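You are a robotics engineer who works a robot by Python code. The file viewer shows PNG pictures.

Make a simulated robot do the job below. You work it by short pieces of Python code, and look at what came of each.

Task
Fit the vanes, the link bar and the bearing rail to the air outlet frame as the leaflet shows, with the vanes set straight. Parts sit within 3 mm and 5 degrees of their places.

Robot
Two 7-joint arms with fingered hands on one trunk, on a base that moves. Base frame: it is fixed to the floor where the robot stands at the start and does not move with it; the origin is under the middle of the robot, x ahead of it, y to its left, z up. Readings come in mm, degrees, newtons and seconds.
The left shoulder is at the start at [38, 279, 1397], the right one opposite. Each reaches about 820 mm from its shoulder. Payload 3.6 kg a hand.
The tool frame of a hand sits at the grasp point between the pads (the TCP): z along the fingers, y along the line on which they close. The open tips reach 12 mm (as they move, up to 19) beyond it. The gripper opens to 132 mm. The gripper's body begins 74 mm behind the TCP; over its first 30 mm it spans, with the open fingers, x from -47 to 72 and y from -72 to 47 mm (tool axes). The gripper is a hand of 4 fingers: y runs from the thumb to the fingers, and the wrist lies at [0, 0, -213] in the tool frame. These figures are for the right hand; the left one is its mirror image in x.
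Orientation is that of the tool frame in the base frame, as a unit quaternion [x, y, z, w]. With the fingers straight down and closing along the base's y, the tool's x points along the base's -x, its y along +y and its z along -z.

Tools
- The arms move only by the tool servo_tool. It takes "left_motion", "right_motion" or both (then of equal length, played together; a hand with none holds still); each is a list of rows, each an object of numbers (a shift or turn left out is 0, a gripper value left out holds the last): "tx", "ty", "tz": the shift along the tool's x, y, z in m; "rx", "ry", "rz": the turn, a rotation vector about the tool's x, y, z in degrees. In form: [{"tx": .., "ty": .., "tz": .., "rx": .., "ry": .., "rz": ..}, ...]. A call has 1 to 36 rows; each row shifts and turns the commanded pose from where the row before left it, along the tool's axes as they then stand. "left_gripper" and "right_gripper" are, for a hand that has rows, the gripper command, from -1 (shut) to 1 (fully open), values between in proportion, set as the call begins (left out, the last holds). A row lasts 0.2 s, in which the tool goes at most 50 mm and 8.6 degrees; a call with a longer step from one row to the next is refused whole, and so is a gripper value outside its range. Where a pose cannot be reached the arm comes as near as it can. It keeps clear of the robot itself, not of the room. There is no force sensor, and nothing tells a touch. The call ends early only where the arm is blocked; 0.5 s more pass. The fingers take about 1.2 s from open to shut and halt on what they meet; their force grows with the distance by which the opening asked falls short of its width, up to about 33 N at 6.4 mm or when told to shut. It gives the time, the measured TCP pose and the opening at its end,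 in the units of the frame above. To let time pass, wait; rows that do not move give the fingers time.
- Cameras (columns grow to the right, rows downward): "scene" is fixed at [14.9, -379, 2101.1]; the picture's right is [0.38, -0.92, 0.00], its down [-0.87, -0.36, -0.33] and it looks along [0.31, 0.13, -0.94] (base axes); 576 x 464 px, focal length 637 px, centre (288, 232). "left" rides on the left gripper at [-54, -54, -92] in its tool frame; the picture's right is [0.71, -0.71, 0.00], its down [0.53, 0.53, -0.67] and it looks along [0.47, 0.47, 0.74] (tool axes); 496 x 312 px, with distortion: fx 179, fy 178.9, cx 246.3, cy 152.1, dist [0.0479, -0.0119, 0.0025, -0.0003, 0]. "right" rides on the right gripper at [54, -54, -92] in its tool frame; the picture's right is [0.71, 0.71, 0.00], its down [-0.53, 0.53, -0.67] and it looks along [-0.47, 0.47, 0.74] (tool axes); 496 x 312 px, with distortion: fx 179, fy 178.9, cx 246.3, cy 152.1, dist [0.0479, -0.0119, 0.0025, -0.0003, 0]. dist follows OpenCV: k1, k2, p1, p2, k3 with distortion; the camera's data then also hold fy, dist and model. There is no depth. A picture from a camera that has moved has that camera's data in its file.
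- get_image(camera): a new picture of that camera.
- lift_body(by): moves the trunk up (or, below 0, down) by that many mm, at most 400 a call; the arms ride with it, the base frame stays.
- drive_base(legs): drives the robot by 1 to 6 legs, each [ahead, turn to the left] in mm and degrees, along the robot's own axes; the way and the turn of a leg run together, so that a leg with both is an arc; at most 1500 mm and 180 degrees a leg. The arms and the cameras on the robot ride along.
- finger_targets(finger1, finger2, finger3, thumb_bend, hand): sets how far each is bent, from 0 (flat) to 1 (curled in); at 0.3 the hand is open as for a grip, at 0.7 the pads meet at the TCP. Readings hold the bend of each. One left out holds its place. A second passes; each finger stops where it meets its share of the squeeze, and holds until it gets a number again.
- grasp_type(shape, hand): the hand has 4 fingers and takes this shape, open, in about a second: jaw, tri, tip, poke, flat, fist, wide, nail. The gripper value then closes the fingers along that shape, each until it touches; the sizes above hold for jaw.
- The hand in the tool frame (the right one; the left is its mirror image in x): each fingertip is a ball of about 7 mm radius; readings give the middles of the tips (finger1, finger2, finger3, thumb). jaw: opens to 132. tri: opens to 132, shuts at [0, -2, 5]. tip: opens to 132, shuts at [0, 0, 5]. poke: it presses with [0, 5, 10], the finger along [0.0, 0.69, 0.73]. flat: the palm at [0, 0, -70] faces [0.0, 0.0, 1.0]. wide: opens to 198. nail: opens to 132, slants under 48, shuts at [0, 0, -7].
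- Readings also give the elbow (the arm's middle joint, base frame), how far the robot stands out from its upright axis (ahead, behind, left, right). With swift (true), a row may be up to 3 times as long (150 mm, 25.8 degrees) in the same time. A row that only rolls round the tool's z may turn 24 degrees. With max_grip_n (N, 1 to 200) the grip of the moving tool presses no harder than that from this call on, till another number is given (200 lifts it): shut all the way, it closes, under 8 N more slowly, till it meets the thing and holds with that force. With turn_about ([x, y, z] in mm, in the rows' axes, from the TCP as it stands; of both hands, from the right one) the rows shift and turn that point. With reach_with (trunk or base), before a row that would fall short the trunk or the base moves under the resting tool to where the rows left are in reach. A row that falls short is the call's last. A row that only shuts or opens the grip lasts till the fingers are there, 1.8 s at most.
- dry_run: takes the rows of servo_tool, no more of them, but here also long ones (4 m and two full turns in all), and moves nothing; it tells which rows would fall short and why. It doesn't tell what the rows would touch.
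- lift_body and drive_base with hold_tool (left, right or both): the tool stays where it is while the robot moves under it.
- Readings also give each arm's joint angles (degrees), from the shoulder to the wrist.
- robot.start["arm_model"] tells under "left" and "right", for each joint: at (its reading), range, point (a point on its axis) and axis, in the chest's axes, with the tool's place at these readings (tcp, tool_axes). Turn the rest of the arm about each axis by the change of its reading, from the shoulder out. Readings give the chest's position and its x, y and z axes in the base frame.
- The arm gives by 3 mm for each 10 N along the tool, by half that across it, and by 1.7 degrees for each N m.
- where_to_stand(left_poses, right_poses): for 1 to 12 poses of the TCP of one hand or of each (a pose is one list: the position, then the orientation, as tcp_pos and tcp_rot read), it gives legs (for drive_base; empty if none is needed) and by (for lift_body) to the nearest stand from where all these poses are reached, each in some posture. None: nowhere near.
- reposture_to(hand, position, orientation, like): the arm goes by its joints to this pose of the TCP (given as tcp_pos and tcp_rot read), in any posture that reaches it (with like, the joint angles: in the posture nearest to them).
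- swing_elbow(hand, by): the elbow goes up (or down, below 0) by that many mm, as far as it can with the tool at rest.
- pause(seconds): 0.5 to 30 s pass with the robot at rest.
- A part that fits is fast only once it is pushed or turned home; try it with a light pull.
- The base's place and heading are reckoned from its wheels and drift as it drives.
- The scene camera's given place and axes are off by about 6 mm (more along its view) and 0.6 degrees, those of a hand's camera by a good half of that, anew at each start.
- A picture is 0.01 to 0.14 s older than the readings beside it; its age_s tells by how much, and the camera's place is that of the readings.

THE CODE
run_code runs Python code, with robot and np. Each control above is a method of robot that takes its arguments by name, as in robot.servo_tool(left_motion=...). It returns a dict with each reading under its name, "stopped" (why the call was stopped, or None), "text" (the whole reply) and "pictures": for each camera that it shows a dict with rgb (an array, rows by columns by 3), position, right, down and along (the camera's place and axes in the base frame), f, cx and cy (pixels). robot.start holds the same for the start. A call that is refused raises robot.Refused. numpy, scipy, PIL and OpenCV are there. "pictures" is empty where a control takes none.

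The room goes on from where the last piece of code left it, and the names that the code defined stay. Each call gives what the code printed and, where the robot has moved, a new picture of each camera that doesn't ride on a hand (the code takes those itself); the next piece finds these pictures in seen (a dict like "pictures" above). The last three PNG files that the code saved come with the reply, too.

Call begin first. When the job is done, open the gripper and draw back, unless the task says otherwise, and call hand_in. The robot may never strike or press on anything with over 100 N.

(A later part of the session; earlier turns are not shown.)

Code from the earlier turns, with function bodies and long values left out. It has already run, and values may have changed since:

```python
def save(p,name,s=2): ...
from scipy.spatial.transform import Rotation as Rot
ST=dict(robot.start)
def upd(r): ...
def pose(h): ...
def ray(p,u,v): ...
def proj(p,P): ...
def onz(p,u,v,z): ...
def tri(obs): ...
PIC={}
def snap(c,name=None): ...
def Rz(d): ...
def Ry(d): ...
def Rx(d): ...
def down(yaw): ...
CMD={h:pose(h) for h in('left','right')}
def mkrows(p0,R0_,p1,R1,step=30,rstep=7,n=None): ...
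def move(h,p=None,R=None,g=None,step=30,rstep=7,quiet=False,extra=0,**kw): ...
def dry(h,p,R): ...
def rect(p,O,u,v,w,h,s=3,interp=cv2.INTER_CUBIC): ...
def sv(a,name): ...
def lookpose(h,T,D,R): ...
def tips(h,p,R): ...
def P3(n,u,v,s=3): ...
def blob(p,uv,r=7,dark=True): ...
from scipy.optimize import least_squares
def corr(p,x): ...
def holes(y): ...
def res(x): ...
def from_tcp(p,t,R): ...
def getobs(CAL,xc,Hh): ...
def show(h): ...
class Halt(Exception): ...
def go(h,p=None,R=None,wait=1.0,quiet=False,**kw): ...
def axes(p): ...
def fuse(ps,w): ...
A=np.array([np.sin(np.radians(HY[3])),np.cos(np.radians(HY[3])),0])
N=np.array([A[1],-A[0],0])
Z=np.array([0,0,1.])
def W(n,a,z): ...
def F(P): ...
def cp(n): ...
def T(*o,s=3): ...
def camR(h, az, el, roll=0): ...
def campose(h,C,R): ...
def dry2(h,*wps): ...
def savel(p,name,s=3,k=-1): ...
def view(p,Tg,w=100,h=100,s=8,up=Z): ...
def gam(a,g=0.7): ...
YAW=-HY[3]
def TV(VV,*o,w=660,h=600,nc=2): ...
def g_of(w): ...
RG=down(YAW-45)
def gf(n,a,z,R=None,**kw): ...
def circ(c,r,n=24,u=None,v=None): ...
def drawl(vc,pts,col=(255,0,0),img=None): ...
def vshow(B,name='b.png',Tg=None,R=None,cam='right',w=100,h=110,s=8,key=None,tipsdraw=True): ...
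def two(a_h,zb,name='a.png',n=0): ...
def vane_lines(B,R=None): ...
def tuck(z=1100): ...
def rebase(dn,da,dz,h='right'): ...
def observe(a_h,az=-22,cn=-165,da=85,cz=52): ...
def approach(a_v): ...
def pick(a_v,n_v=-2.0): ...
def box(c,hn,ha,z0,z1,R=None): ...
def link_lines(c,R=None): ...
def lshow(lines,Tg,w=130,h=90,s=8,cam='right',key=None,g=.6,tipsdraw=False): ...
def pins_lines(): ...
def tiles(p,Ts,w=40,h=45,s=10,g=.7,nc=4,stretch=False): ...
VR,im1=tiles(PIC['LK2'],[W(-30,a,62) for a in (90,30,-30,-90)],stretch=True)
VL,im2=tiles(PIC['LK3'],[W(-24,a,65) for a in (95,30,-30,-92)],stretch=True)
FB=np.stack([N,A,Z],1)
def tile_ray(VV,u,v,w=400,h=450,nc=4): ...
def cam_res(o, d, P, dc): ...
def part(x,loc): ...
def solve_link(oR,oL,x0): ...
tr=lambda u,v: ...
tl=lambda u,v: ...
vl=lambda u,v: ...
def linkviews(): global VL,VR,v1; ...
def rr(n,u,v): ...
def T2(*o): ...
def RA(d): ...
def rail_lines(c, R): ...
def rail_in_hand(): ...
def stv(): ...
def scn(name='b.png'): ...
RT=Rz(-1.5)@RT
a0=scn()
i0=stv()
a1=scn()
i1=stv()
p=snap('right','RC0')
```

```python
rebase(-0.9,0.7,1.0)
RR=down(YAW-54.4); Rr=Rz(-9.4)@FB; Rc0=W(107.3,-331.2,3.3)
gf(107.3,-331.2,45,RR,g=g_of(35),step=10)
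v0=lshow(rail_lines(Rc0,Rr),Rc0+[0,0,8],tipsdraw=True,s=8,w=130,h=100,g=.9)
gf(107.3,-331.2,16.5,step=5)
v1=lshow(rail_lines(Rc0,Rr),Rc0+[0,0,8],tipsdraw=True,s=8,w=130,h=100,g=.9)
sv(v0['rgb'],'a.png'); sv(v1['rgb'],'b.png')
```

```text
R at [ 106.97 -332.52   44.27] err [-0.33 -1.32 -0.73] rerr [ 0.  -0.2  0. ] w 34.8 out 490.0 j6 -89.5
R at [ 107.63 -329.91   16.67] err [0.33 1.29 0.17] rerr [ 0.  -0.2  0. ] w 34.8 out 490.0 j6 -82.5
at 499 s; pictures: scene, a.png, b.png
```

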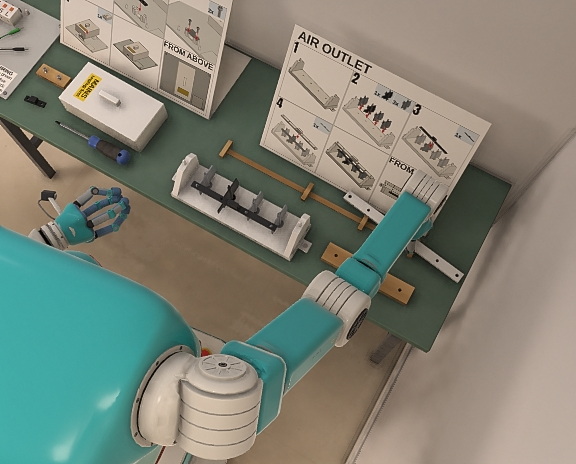

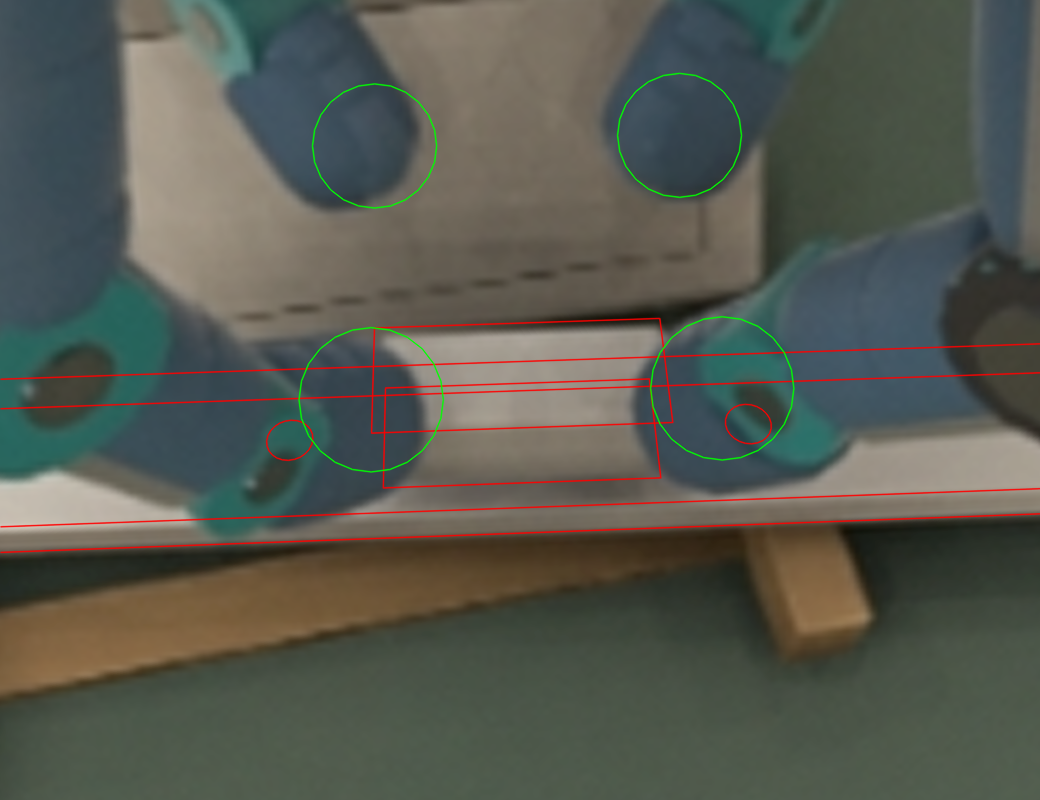

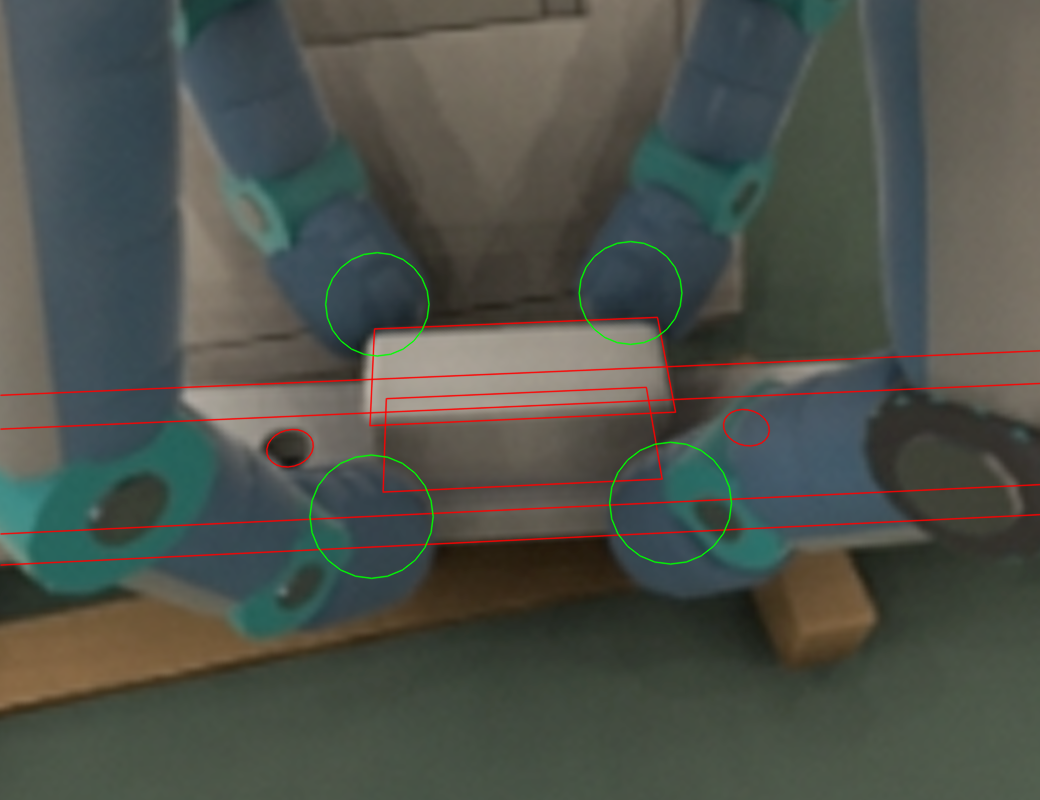

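```python
gf(107.3,-331.2,16.5,g=-1,max_grip_n=25,extra=3); print(ST['right_fingertips'])
v0=lshow([circ(Rc0+Rr[:,1]*a,3.7) for a in(-140,-90,90,140)],Rc0,s=5,w=330,h=70,g=.9,key='RD0')
gf(101,-331.2,36.5,step=4)
c=Rc0+20*Z-6.3*N
v1=lshow([circ(c+Rr[:,1]*a,3.7) for a in(-140,-90,90,140)],c,s=5,w=330,h=70,g=.9,key='RD1')
sv(np.vstack([v0['rgb'],v1['rgb']]),'a.png')
```

```text
R at [ 107.63 -329.91   16.57] err [0.33 1.29 0.07] rerr [ 0.  -0.2  0. ] w 20.9 out 485.0 j6 -82.5
[[15.2, 0.0, 4.0], [-0.3, 16.4, 3.4], [-16.0, -0.2, 4.6], [0.1, -13.8, 4.0]]
R at [ 101.86 -332.08   35.87] err [ 0.86 -0.88 -0.63] rerr [ 0.  -0.2  0. ] w 21.0 out 485.0 j6 -88.6
at 505 s; pictures: scene, a.png
```

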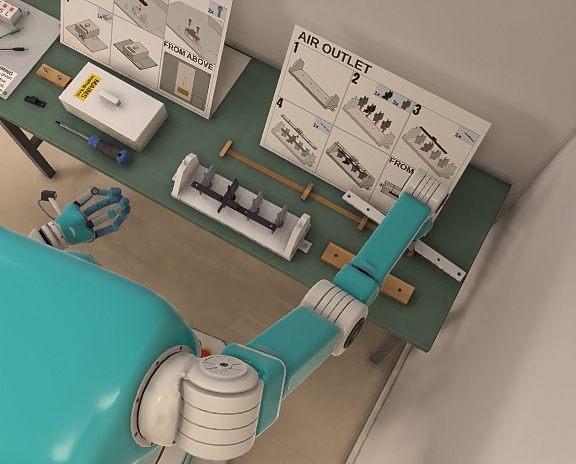

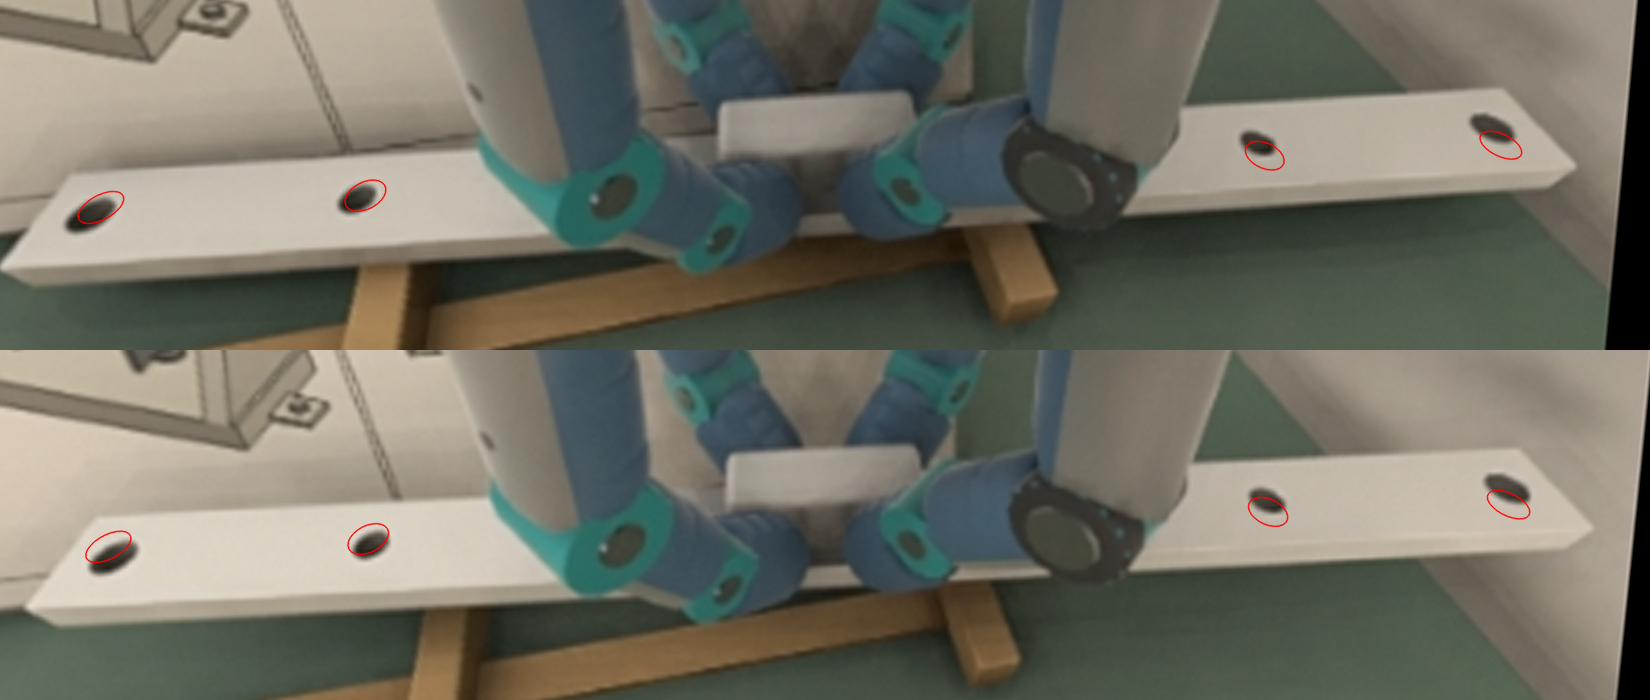

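```python
R=camR('left',-21,6,90); P=campose('left',W(-185,200,68),R); print(F(P))
if dry2('left',(P,R)): go('left',P,R,g=g_of(66))
RK=Rz(-1.0)@RG
gf(80,-300,70,RK,step=15,rstep=3,wait=0)
gf(65,-270,112,step=15,wait=0)
gf(50,-120,115,step=20,wait=0)
gf(0,0,115,step=20,wait=0)
gf(0,0,103,step=6)
def railviews(zc=66):
    global VR,VL,v1
    p=snap('right','RL2'); q=snap('left','RL3')
    VR,im1=tiles(p,[W(0,a,zc) for a in (140,90,-90,-140)],w=50,h=56.25,s=8,stretch=True,g=1)
    VL,im2=tiles(q,[W(0,a,zc+2) for a in (140,90,30,-30)],w=40,h=45,s=10,stretch=True,g=1)
    sv(np.vstack([im1,im2]),'a.png')
    v1=view(q,W(0,30,68),230,64,7); sv(gam(v1['rgb'],.9),'b.png')
railviews(74); save(PIC['RL2'],'c.png',3)
```

```text
[-113.94  104.32   58.38]
2 every row is in reach
left pos [350.9  24.3 872.9] err [-2.82 -0.9  -1.21] rerr [-0.   0.1 -0.1] w 65.5 j [  1.  14. -66.  84. -94. -44. -24.] out 485.0 stop None
R at [  80.97 -300.32   69.37] err [ 0.97 -0.32 -0.63] rerr [-0.  -0.3 -0. ] w 21.0 out 448.0 j6 -99.5
R at [  64.52 -270.2   110.97] err [-0.48 -0.2  -1.03] rerr [-0.  -0.3 -0. ] w 20.2 out 416.0 j6 -109.4
R at [  50.94 -120.9   114.07] err [ 0.94 -0.9  -0.93] rerr [-0.1 -0.2 -0. ] w 20.3 out 347.0 j6 -110.1
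R at [  0.36  -0.94 113.57] err [ 0.36 -0.94 -1.43] rerr [-0.1 -0.2 -0. ] w 20.3 out 351.0 j6 -109.9
R at [  0.08   0.43 100.77] err [ 0.08  0.43 -2.23] rerr [ 0.1 -0.2 -0. ] w 20.0 out 351.0 j6 -108.0
at 518 s; pictures: scene, a.png, b.png, c.png
```

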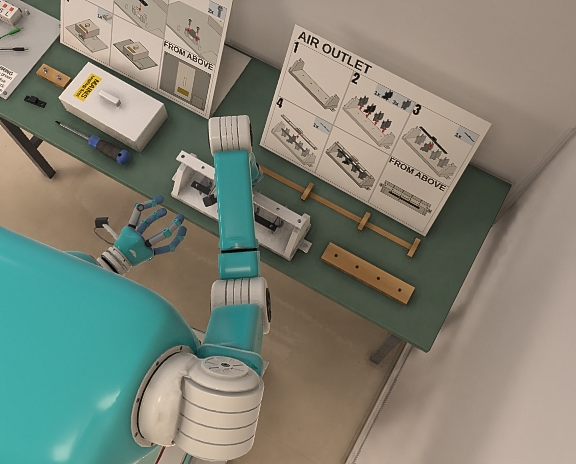

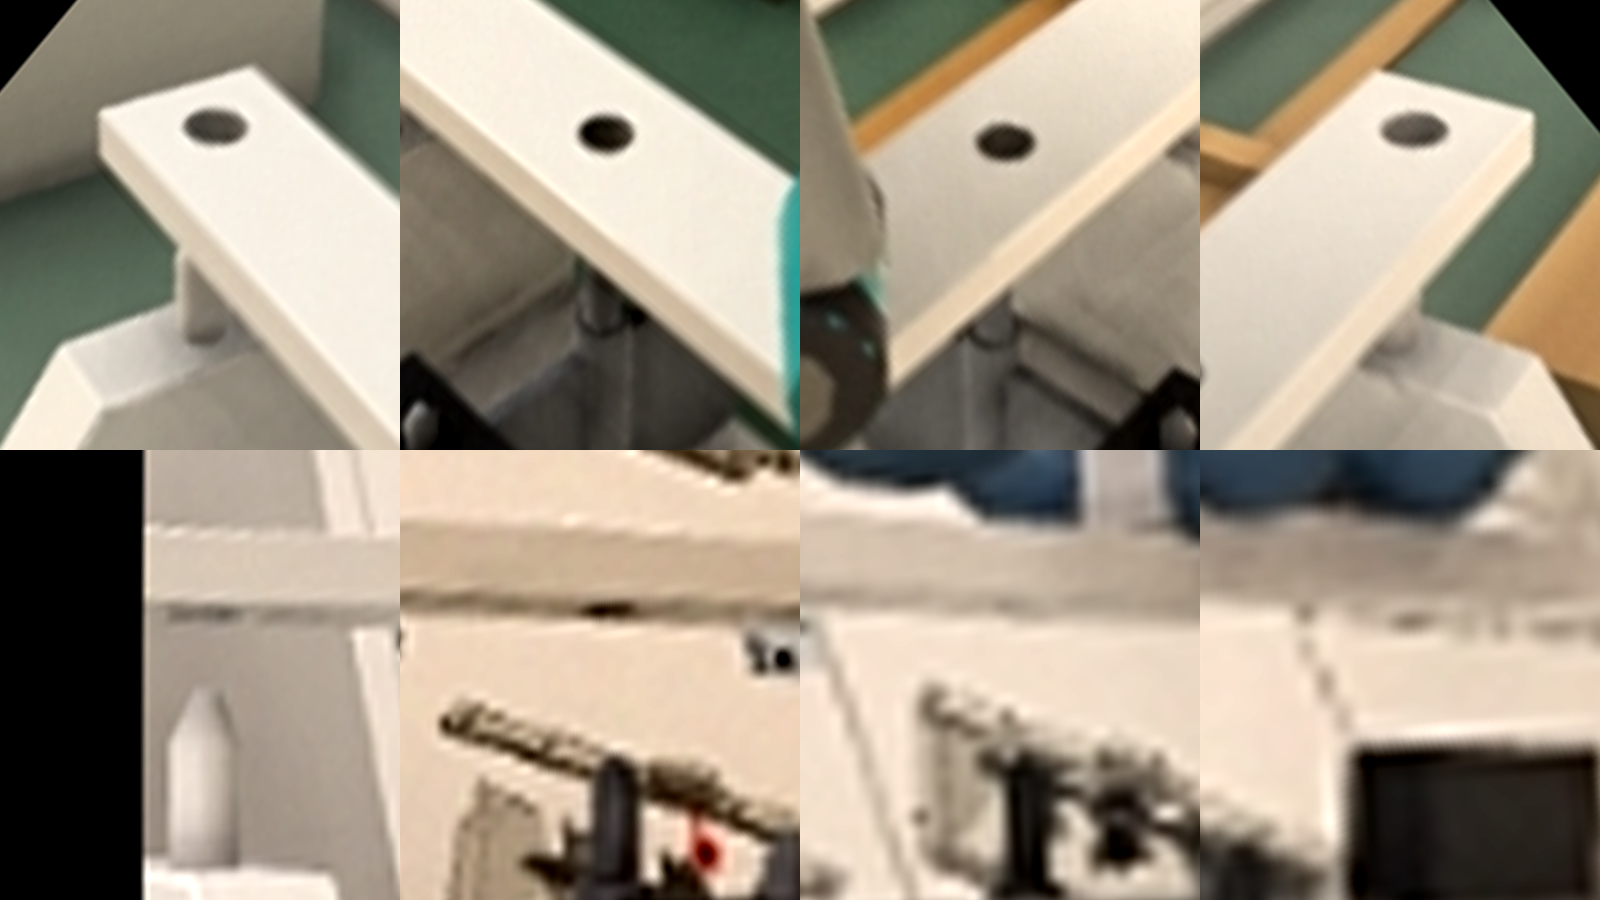

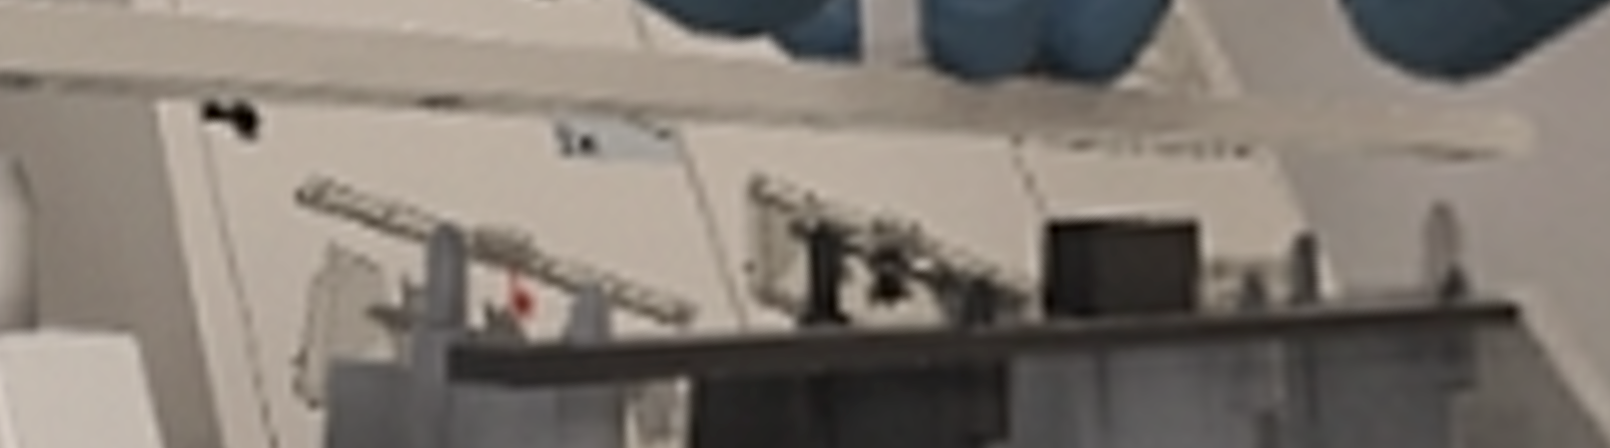

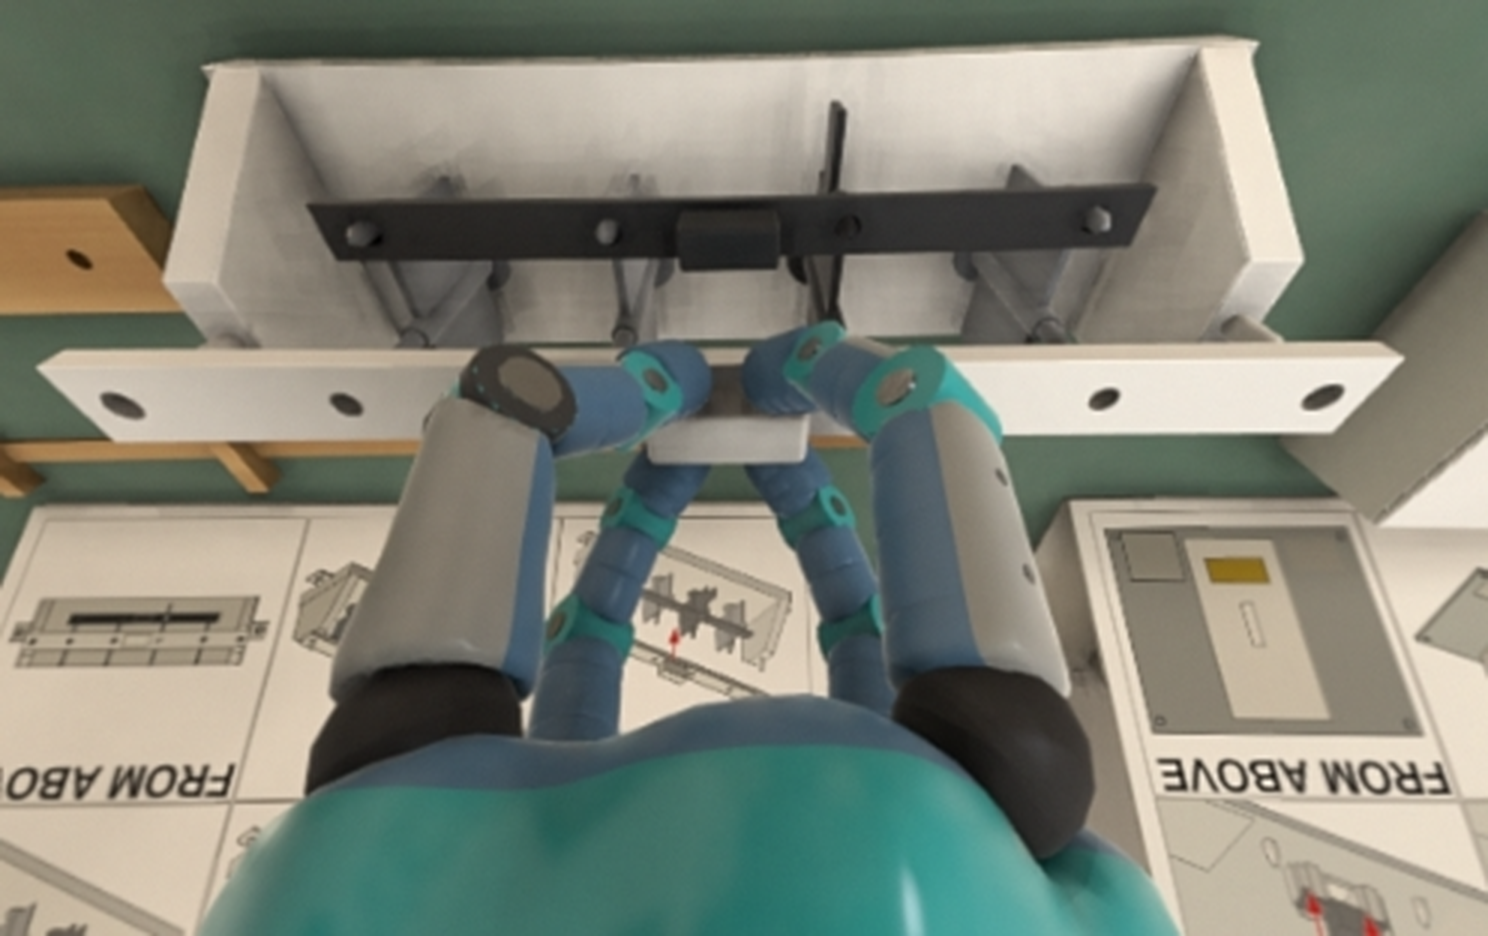

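```python
def solve_rail(oR,oL,x0):
    def f(x):
        r=[]
        def P(k):
            if k[0]=='b': return part(x[:6],k[1])
            if k[0]=='e': return W(0,k[1],x[18]-k[2])
            if k[0]=='x': return W(0,k[1],x[19]-k[2])
        for k,(o,d),sg in oR: r+=list(cam_res(o,d,P(k),x[6:12])/sg)
        for k,(o,d),sg in oL: r+=list(cam_res(o,d,P(k),x[12:18])/sg)
        r+=list(x[6:9]/.7)+list(x[9:12]/.15)+list((x[12:15]-[3.2,-1.2,-.4])/1.2)+list((x[15:18]-[-.14,-.05,.4])/.25)+[(x[18]-73.5)/1,(x[19]-68)/.7]
        return np.array(r)
    s=least_squares(f,np.r_[x0,np.zeros(12),73.5,68]); cov=np.linalg.inv(s.jac.T@s.jac)
    print('pose',s.x[:6],'+-',np.sqrt(np.diag(cov))[:6]); print('camR',s.x[6:12],'camL',s.x[12:18],s.x[18:]); print('res',np.round(s.fun,1))
    for a in (140,90,30,-30,-90,-140): print(a,F(part(s.x,[0,a,-7.5]))-[0,a,s.x[18] if abs(a)>100 else s.x[19]])
    return s.x
oR=[(('b',[0,140,0]),tr(215,127),.25),(('b',[0,90,0]),tr(606,134),.25),(('b',[0,-90,0]),tr(1005,142),.25),(('b',[0,-140,0]),tr(1414,129),.25),
    (('b',[11,150,0]),tr(253,64),.6),(('b',[-11,150,0]),tr(99,110),.6),(('b',[-11,150,-7.5]),tr(99,157),.6),(('b',[11,-150,0]),tr(1378,68),.6),(('b',[-11,-150,0]),tr(1534,112),.6),(('b',[-11,-150,-7.5]),tr(1534,158),.6),
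    (('e',140,17.7),tr(202,332),.4),(('e',-140,17.7),tr(1394,342),.6),(('x',90,12.3),tr(604,316),.4),(('x',-90,12.3),tr(992,326),.4)]
oL=[(('e',140,0),tl(203,686),.3),(('x',90,0),tl(615,756),.3),(('x',30,0),tl(1027,757),.6),(('x',-90,0),vl(1305,231),.5),(('e',-140,0),vl(1441,202),.5),
    (('b',[0,140,-7.5]),tl(203,614),.3),(('b',[0,90,-7.5]),tl(610,609),.3),(('b',[0,-140,-7.5]),vl(1450,155),1.0),(('b',[-11,-150,-3.75]),vl(1535,134),1.0)]
x=solve_rail(oR,oL,[0,0,89,0,0,0])
```

```text
pose [-0.75  0.12 89.26 -0.33  1.31 -0.96] +- [0.25 0.25 0.46 0.11 1.41 0.11]
camR [-0.81 -0.32  0.8  -0.02  0.05  0.02] camL [ 3.31 -2.49 -1.17 -0.28  0.06  0.4 ] [73.62 67.4 ]
res [ 0.  -0.7  0.2 -0.4  0.5 -0.7  0.1 -0.3 -0.3  0.4 -0.5 -0.3 -0.3  0.5
 -0.5  0.2  0.1 -0.2 -0.2  1.   0.6  0.2 -0.3 -0.3 -0.7  1.1  0.2  0.7
  0.6  0.3  0.1 -0.9 -0.1 -0.1 -0.6 -0.4 -0.1 -0.4 -0.9 -0.1  0.8  1.2
  1.1  0.3 -0.6  0.4 -1.2 -0.5  1.1 -0.1  0.3  0.1  0.1 -1.1 -0.6 -0.6
  0.5  0.   0.1 -0.9]
140 [1.41 0.06 7.3 ]
90 [ 0.58  0.06 13.82]
30 [-0.42  0.07 14.18]
-30 [-1.42  0.08 14.54]
-90 [-2.42  0.09 14.9 ]
-140 [-3.26  0.1   8.98]
at 518 s; pictures: none, as the robot has not moved
```

```python
def RN(d): return Rot.from_rotvec(N*np.radians(d)).as_matrix()
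RK=RN(0.3)@Rz(0.96)@RK
gf(0.7,-0.1,98,RK,step=2)
railviews(72)
```

```text
R at [-0.3  -1.33 96.37] err [-1.   -1.23 -1.63] rerr [-0.2 -0.1 -0.2] w 20.0 out 350.0 j6 -107.1
at 520 s; pictures: scene, a.png, b.png
```

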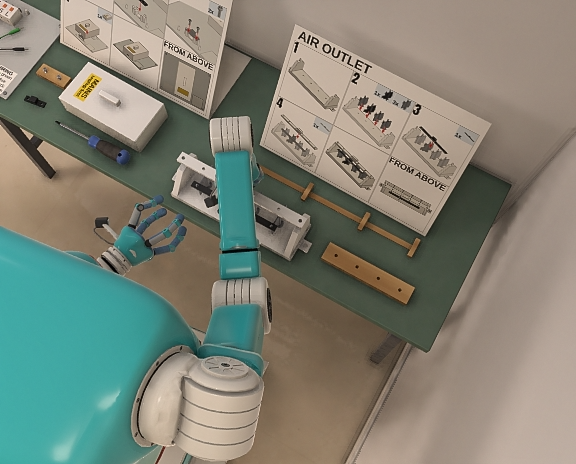

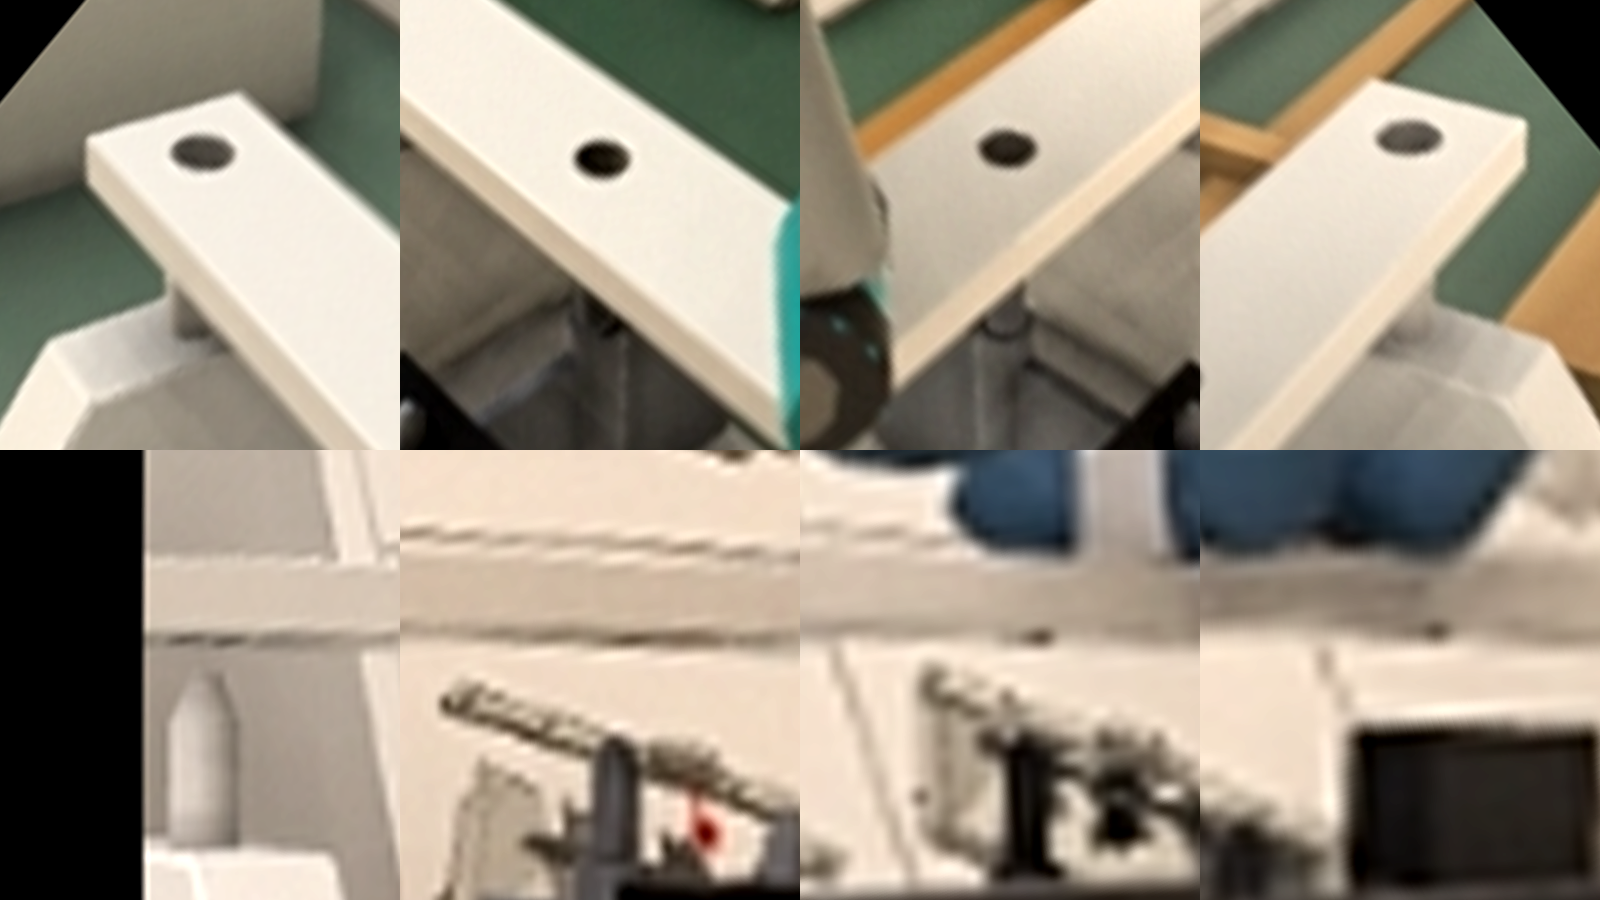

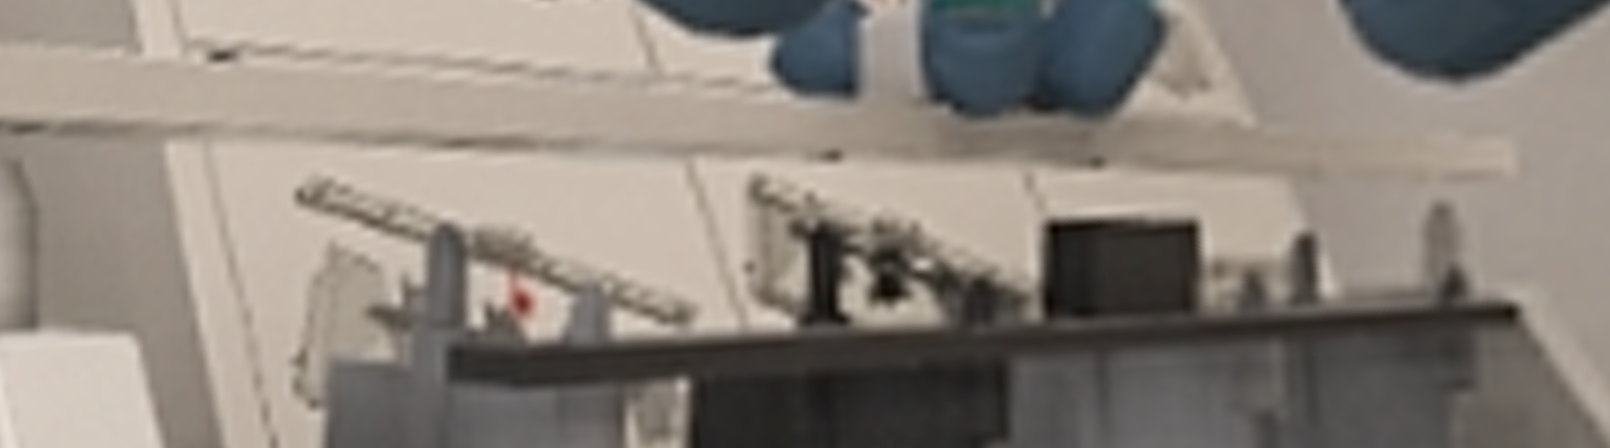

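```python
gf(0.3,0.7,96.5,step=1.5,wait=0.3)
gf(0.3,0.7,91,step=1.2)
railviews(69)
```

```text
Traceback (most recent call last):
  File "code93", line 2, in <module>
    gf(0.3,0.7,96.5,step=1.5,wait=0.3)
    ~~^^^^^^^^^^^^^^^^^^^^^^^^^^^^^^^^
  File "code28", line 7, in gf
    r=go('right',W(n,a,z),R,quiet=True,**kw); p,Rm=pose('right')
  File "code19", line 24, in go
    if wait: upd(robot.pause(seconds=wait))
                 ~~~~~~~~~~~^^^^^^^^^^^^^^
Refused: 0.3 is not a number from 0.5 to 30
at 521 s; pictures: scene
```

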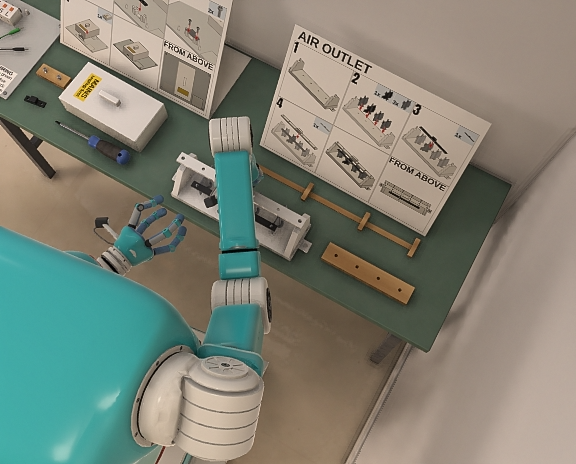

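```python
print(F(CMD['right'][0]))
gf(0.3,0.7,90.5,step=1.2)
railviews(69)
```

```text
[ 0.3  0.7 96.5]
R at [ 0.07  0.53 88.67] err [-0.23 -0.17 -1.83] rerr [-0.4 -0.3 -0.1] w 20.0 out 350.0 j6 -105.6
at 524 s; pictures: scene, a.png, b.png
```

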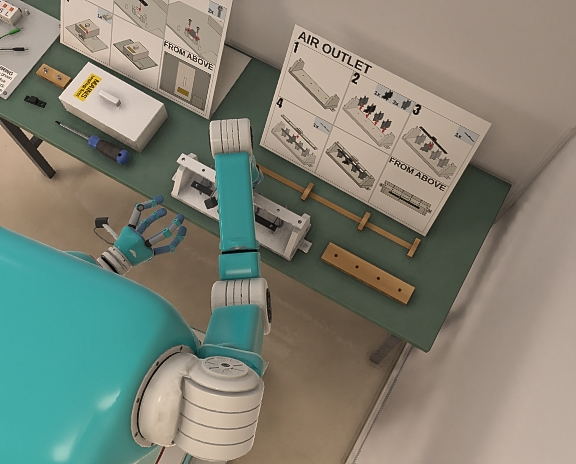

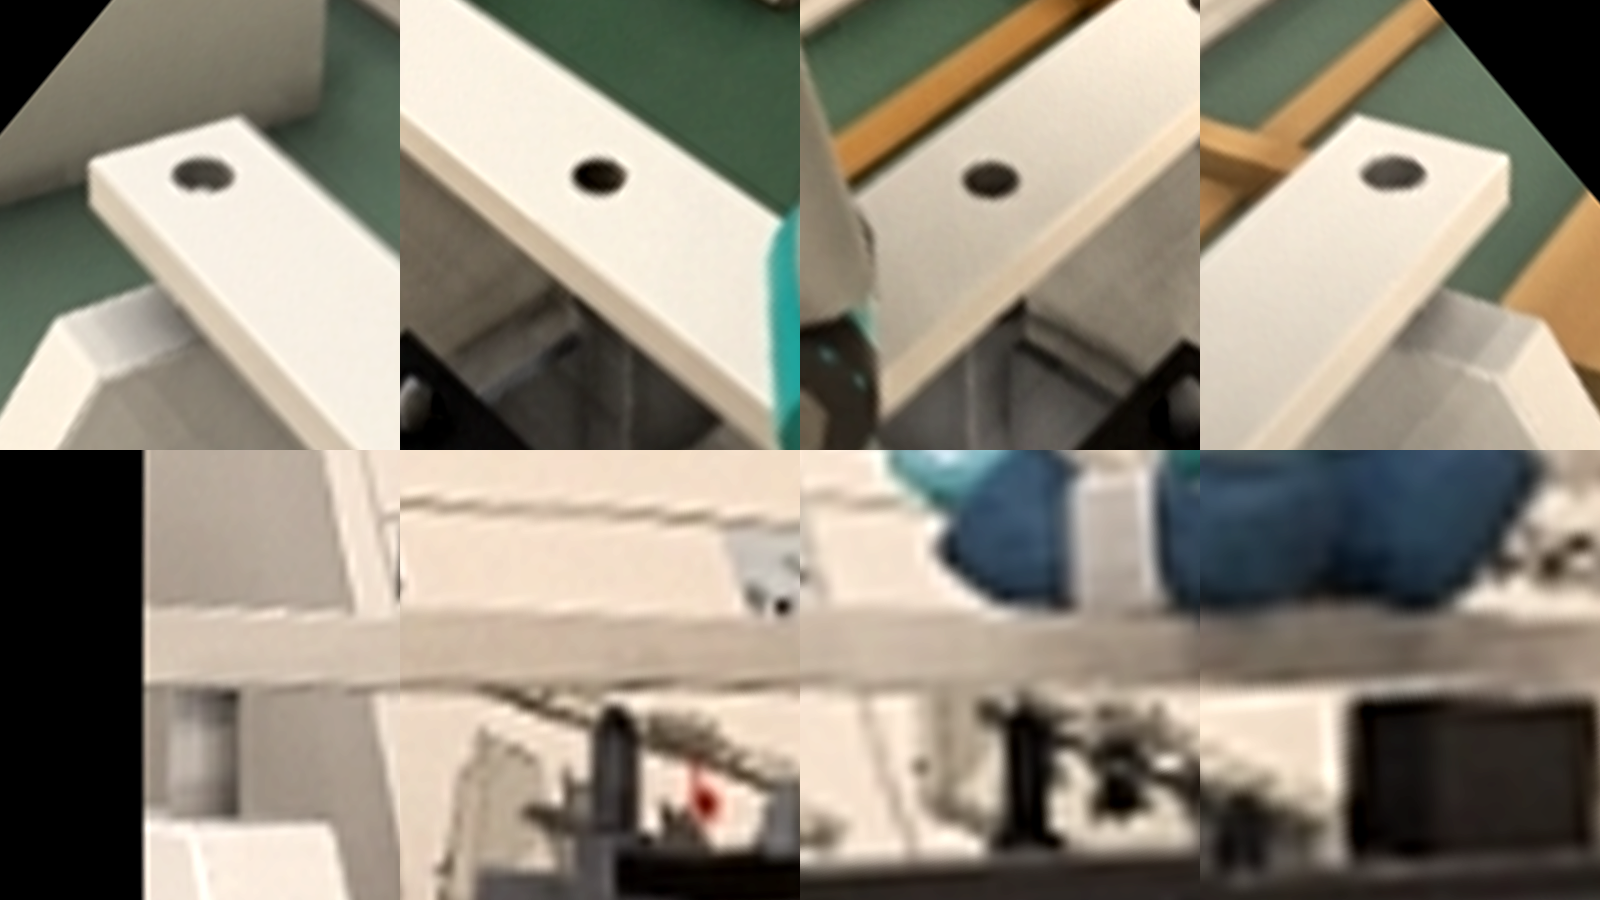

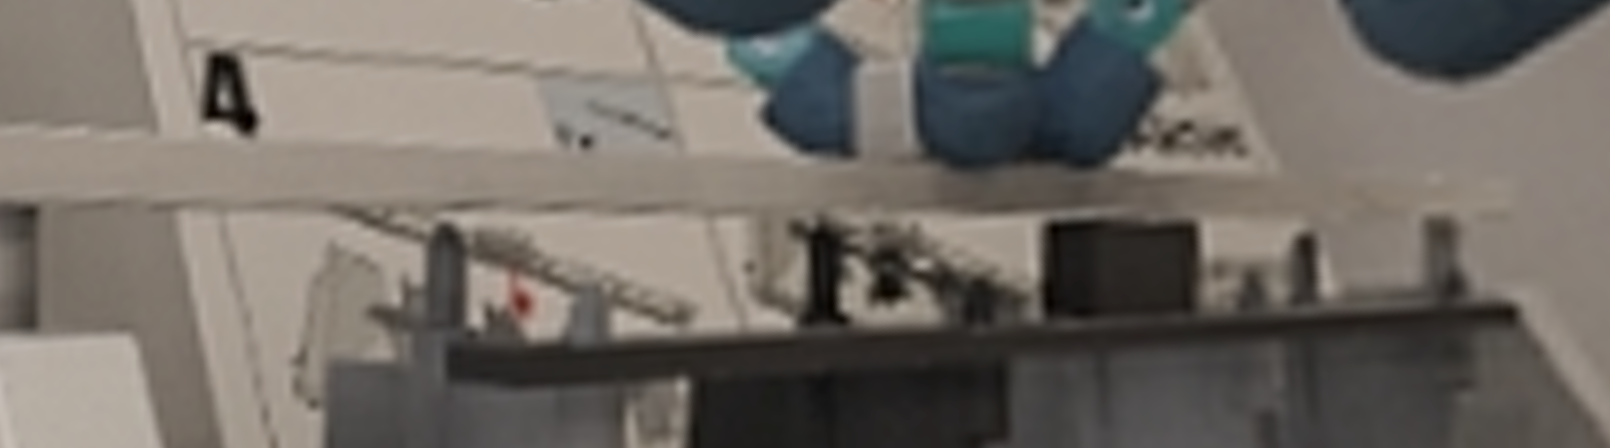

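```python
RK=RN(0.15)@RK
gf(0.3,0.7,84.5,RK,step=1.0)
railviews(66)
```

```text
R at [ 0.38 -0.34 82.57] err [ 0.08 -1.04 -1.93] rerr [-0.3 -0.1  0. ] w 20.0 out 350.0 j6 -104.5
at 527 s; pictures: scene, a.png, b.png
```

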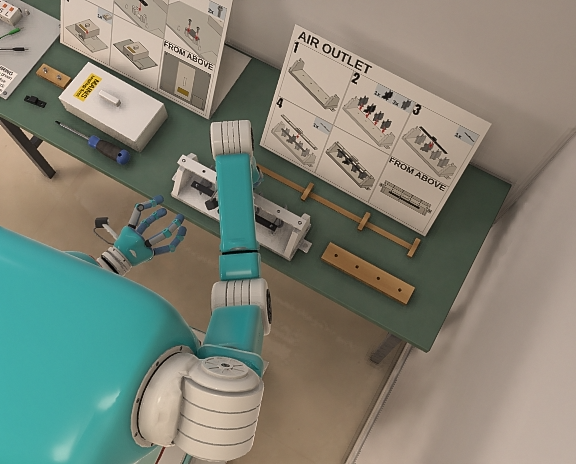

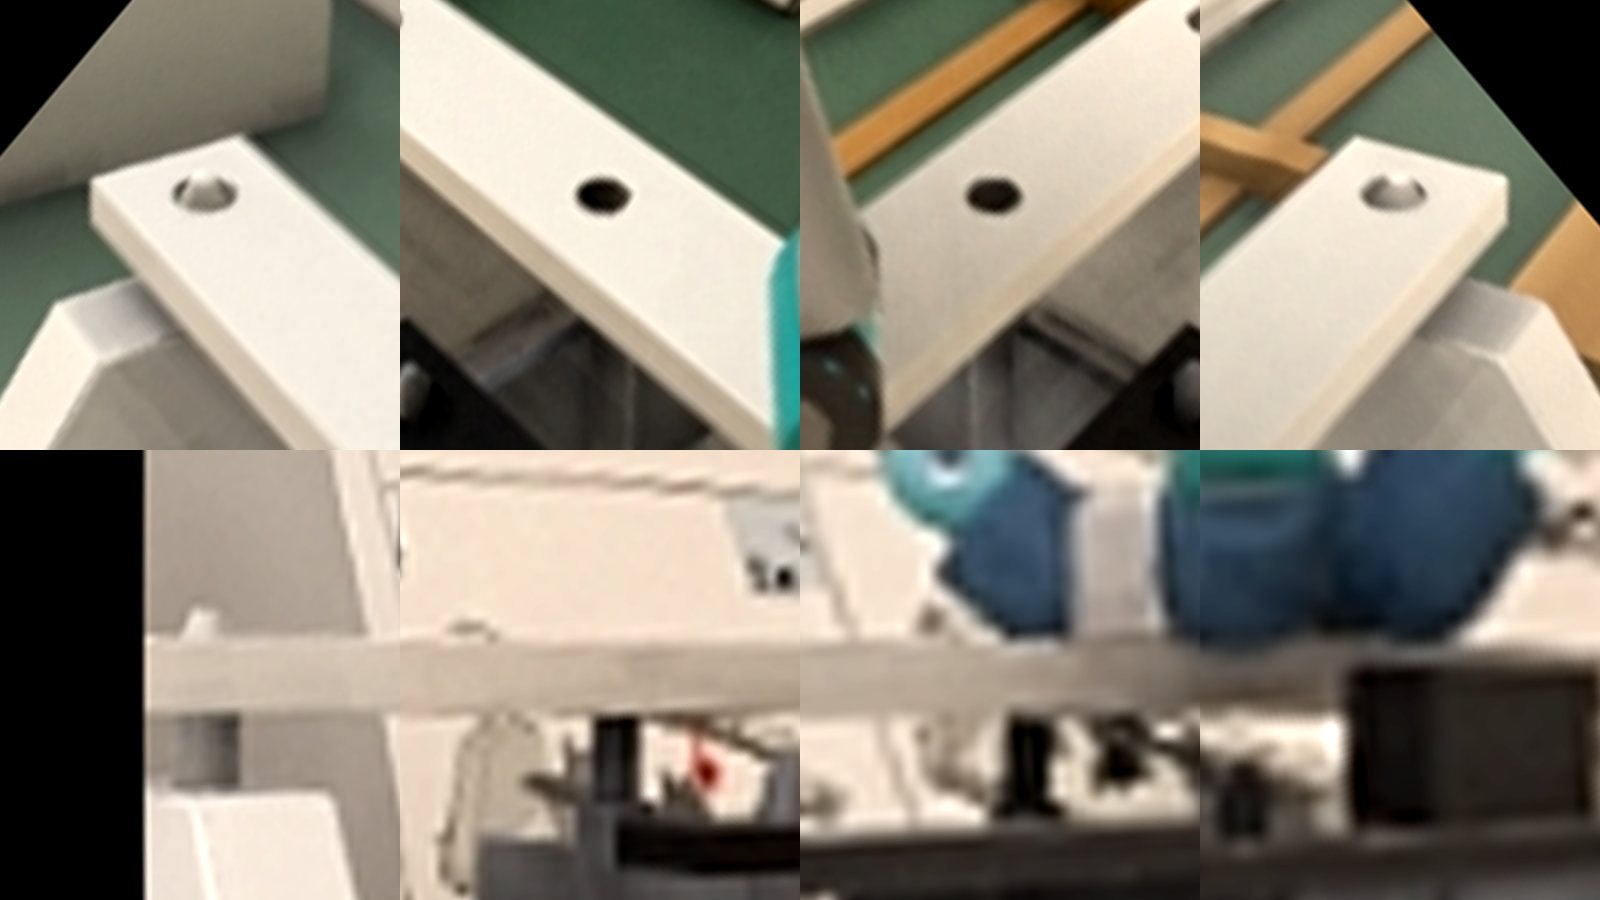

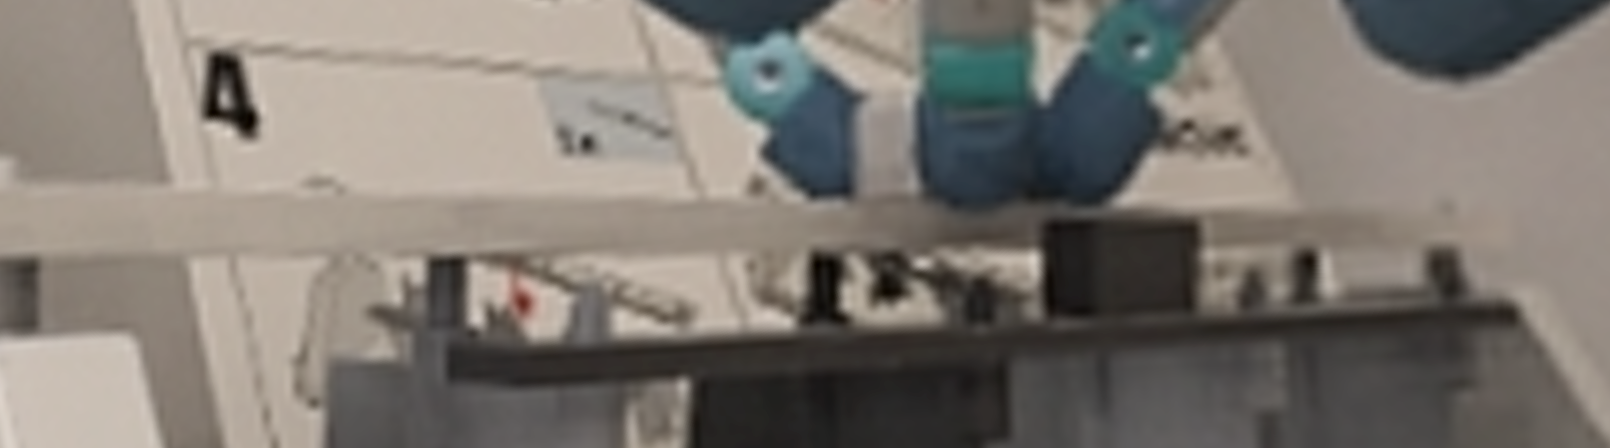

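```python
gf(0.3,0.7,76.3,step=1.0)
railviews(62)
```

```text
R at [-0.01 -1.19 74.87] err [-0.31 -1.89 -1.43] rerr [-0.4 -0.4  0. ] w 20.0 out 350.0 j6 -103.1
at 530 s; pictures: scene, a.png, b.png
```

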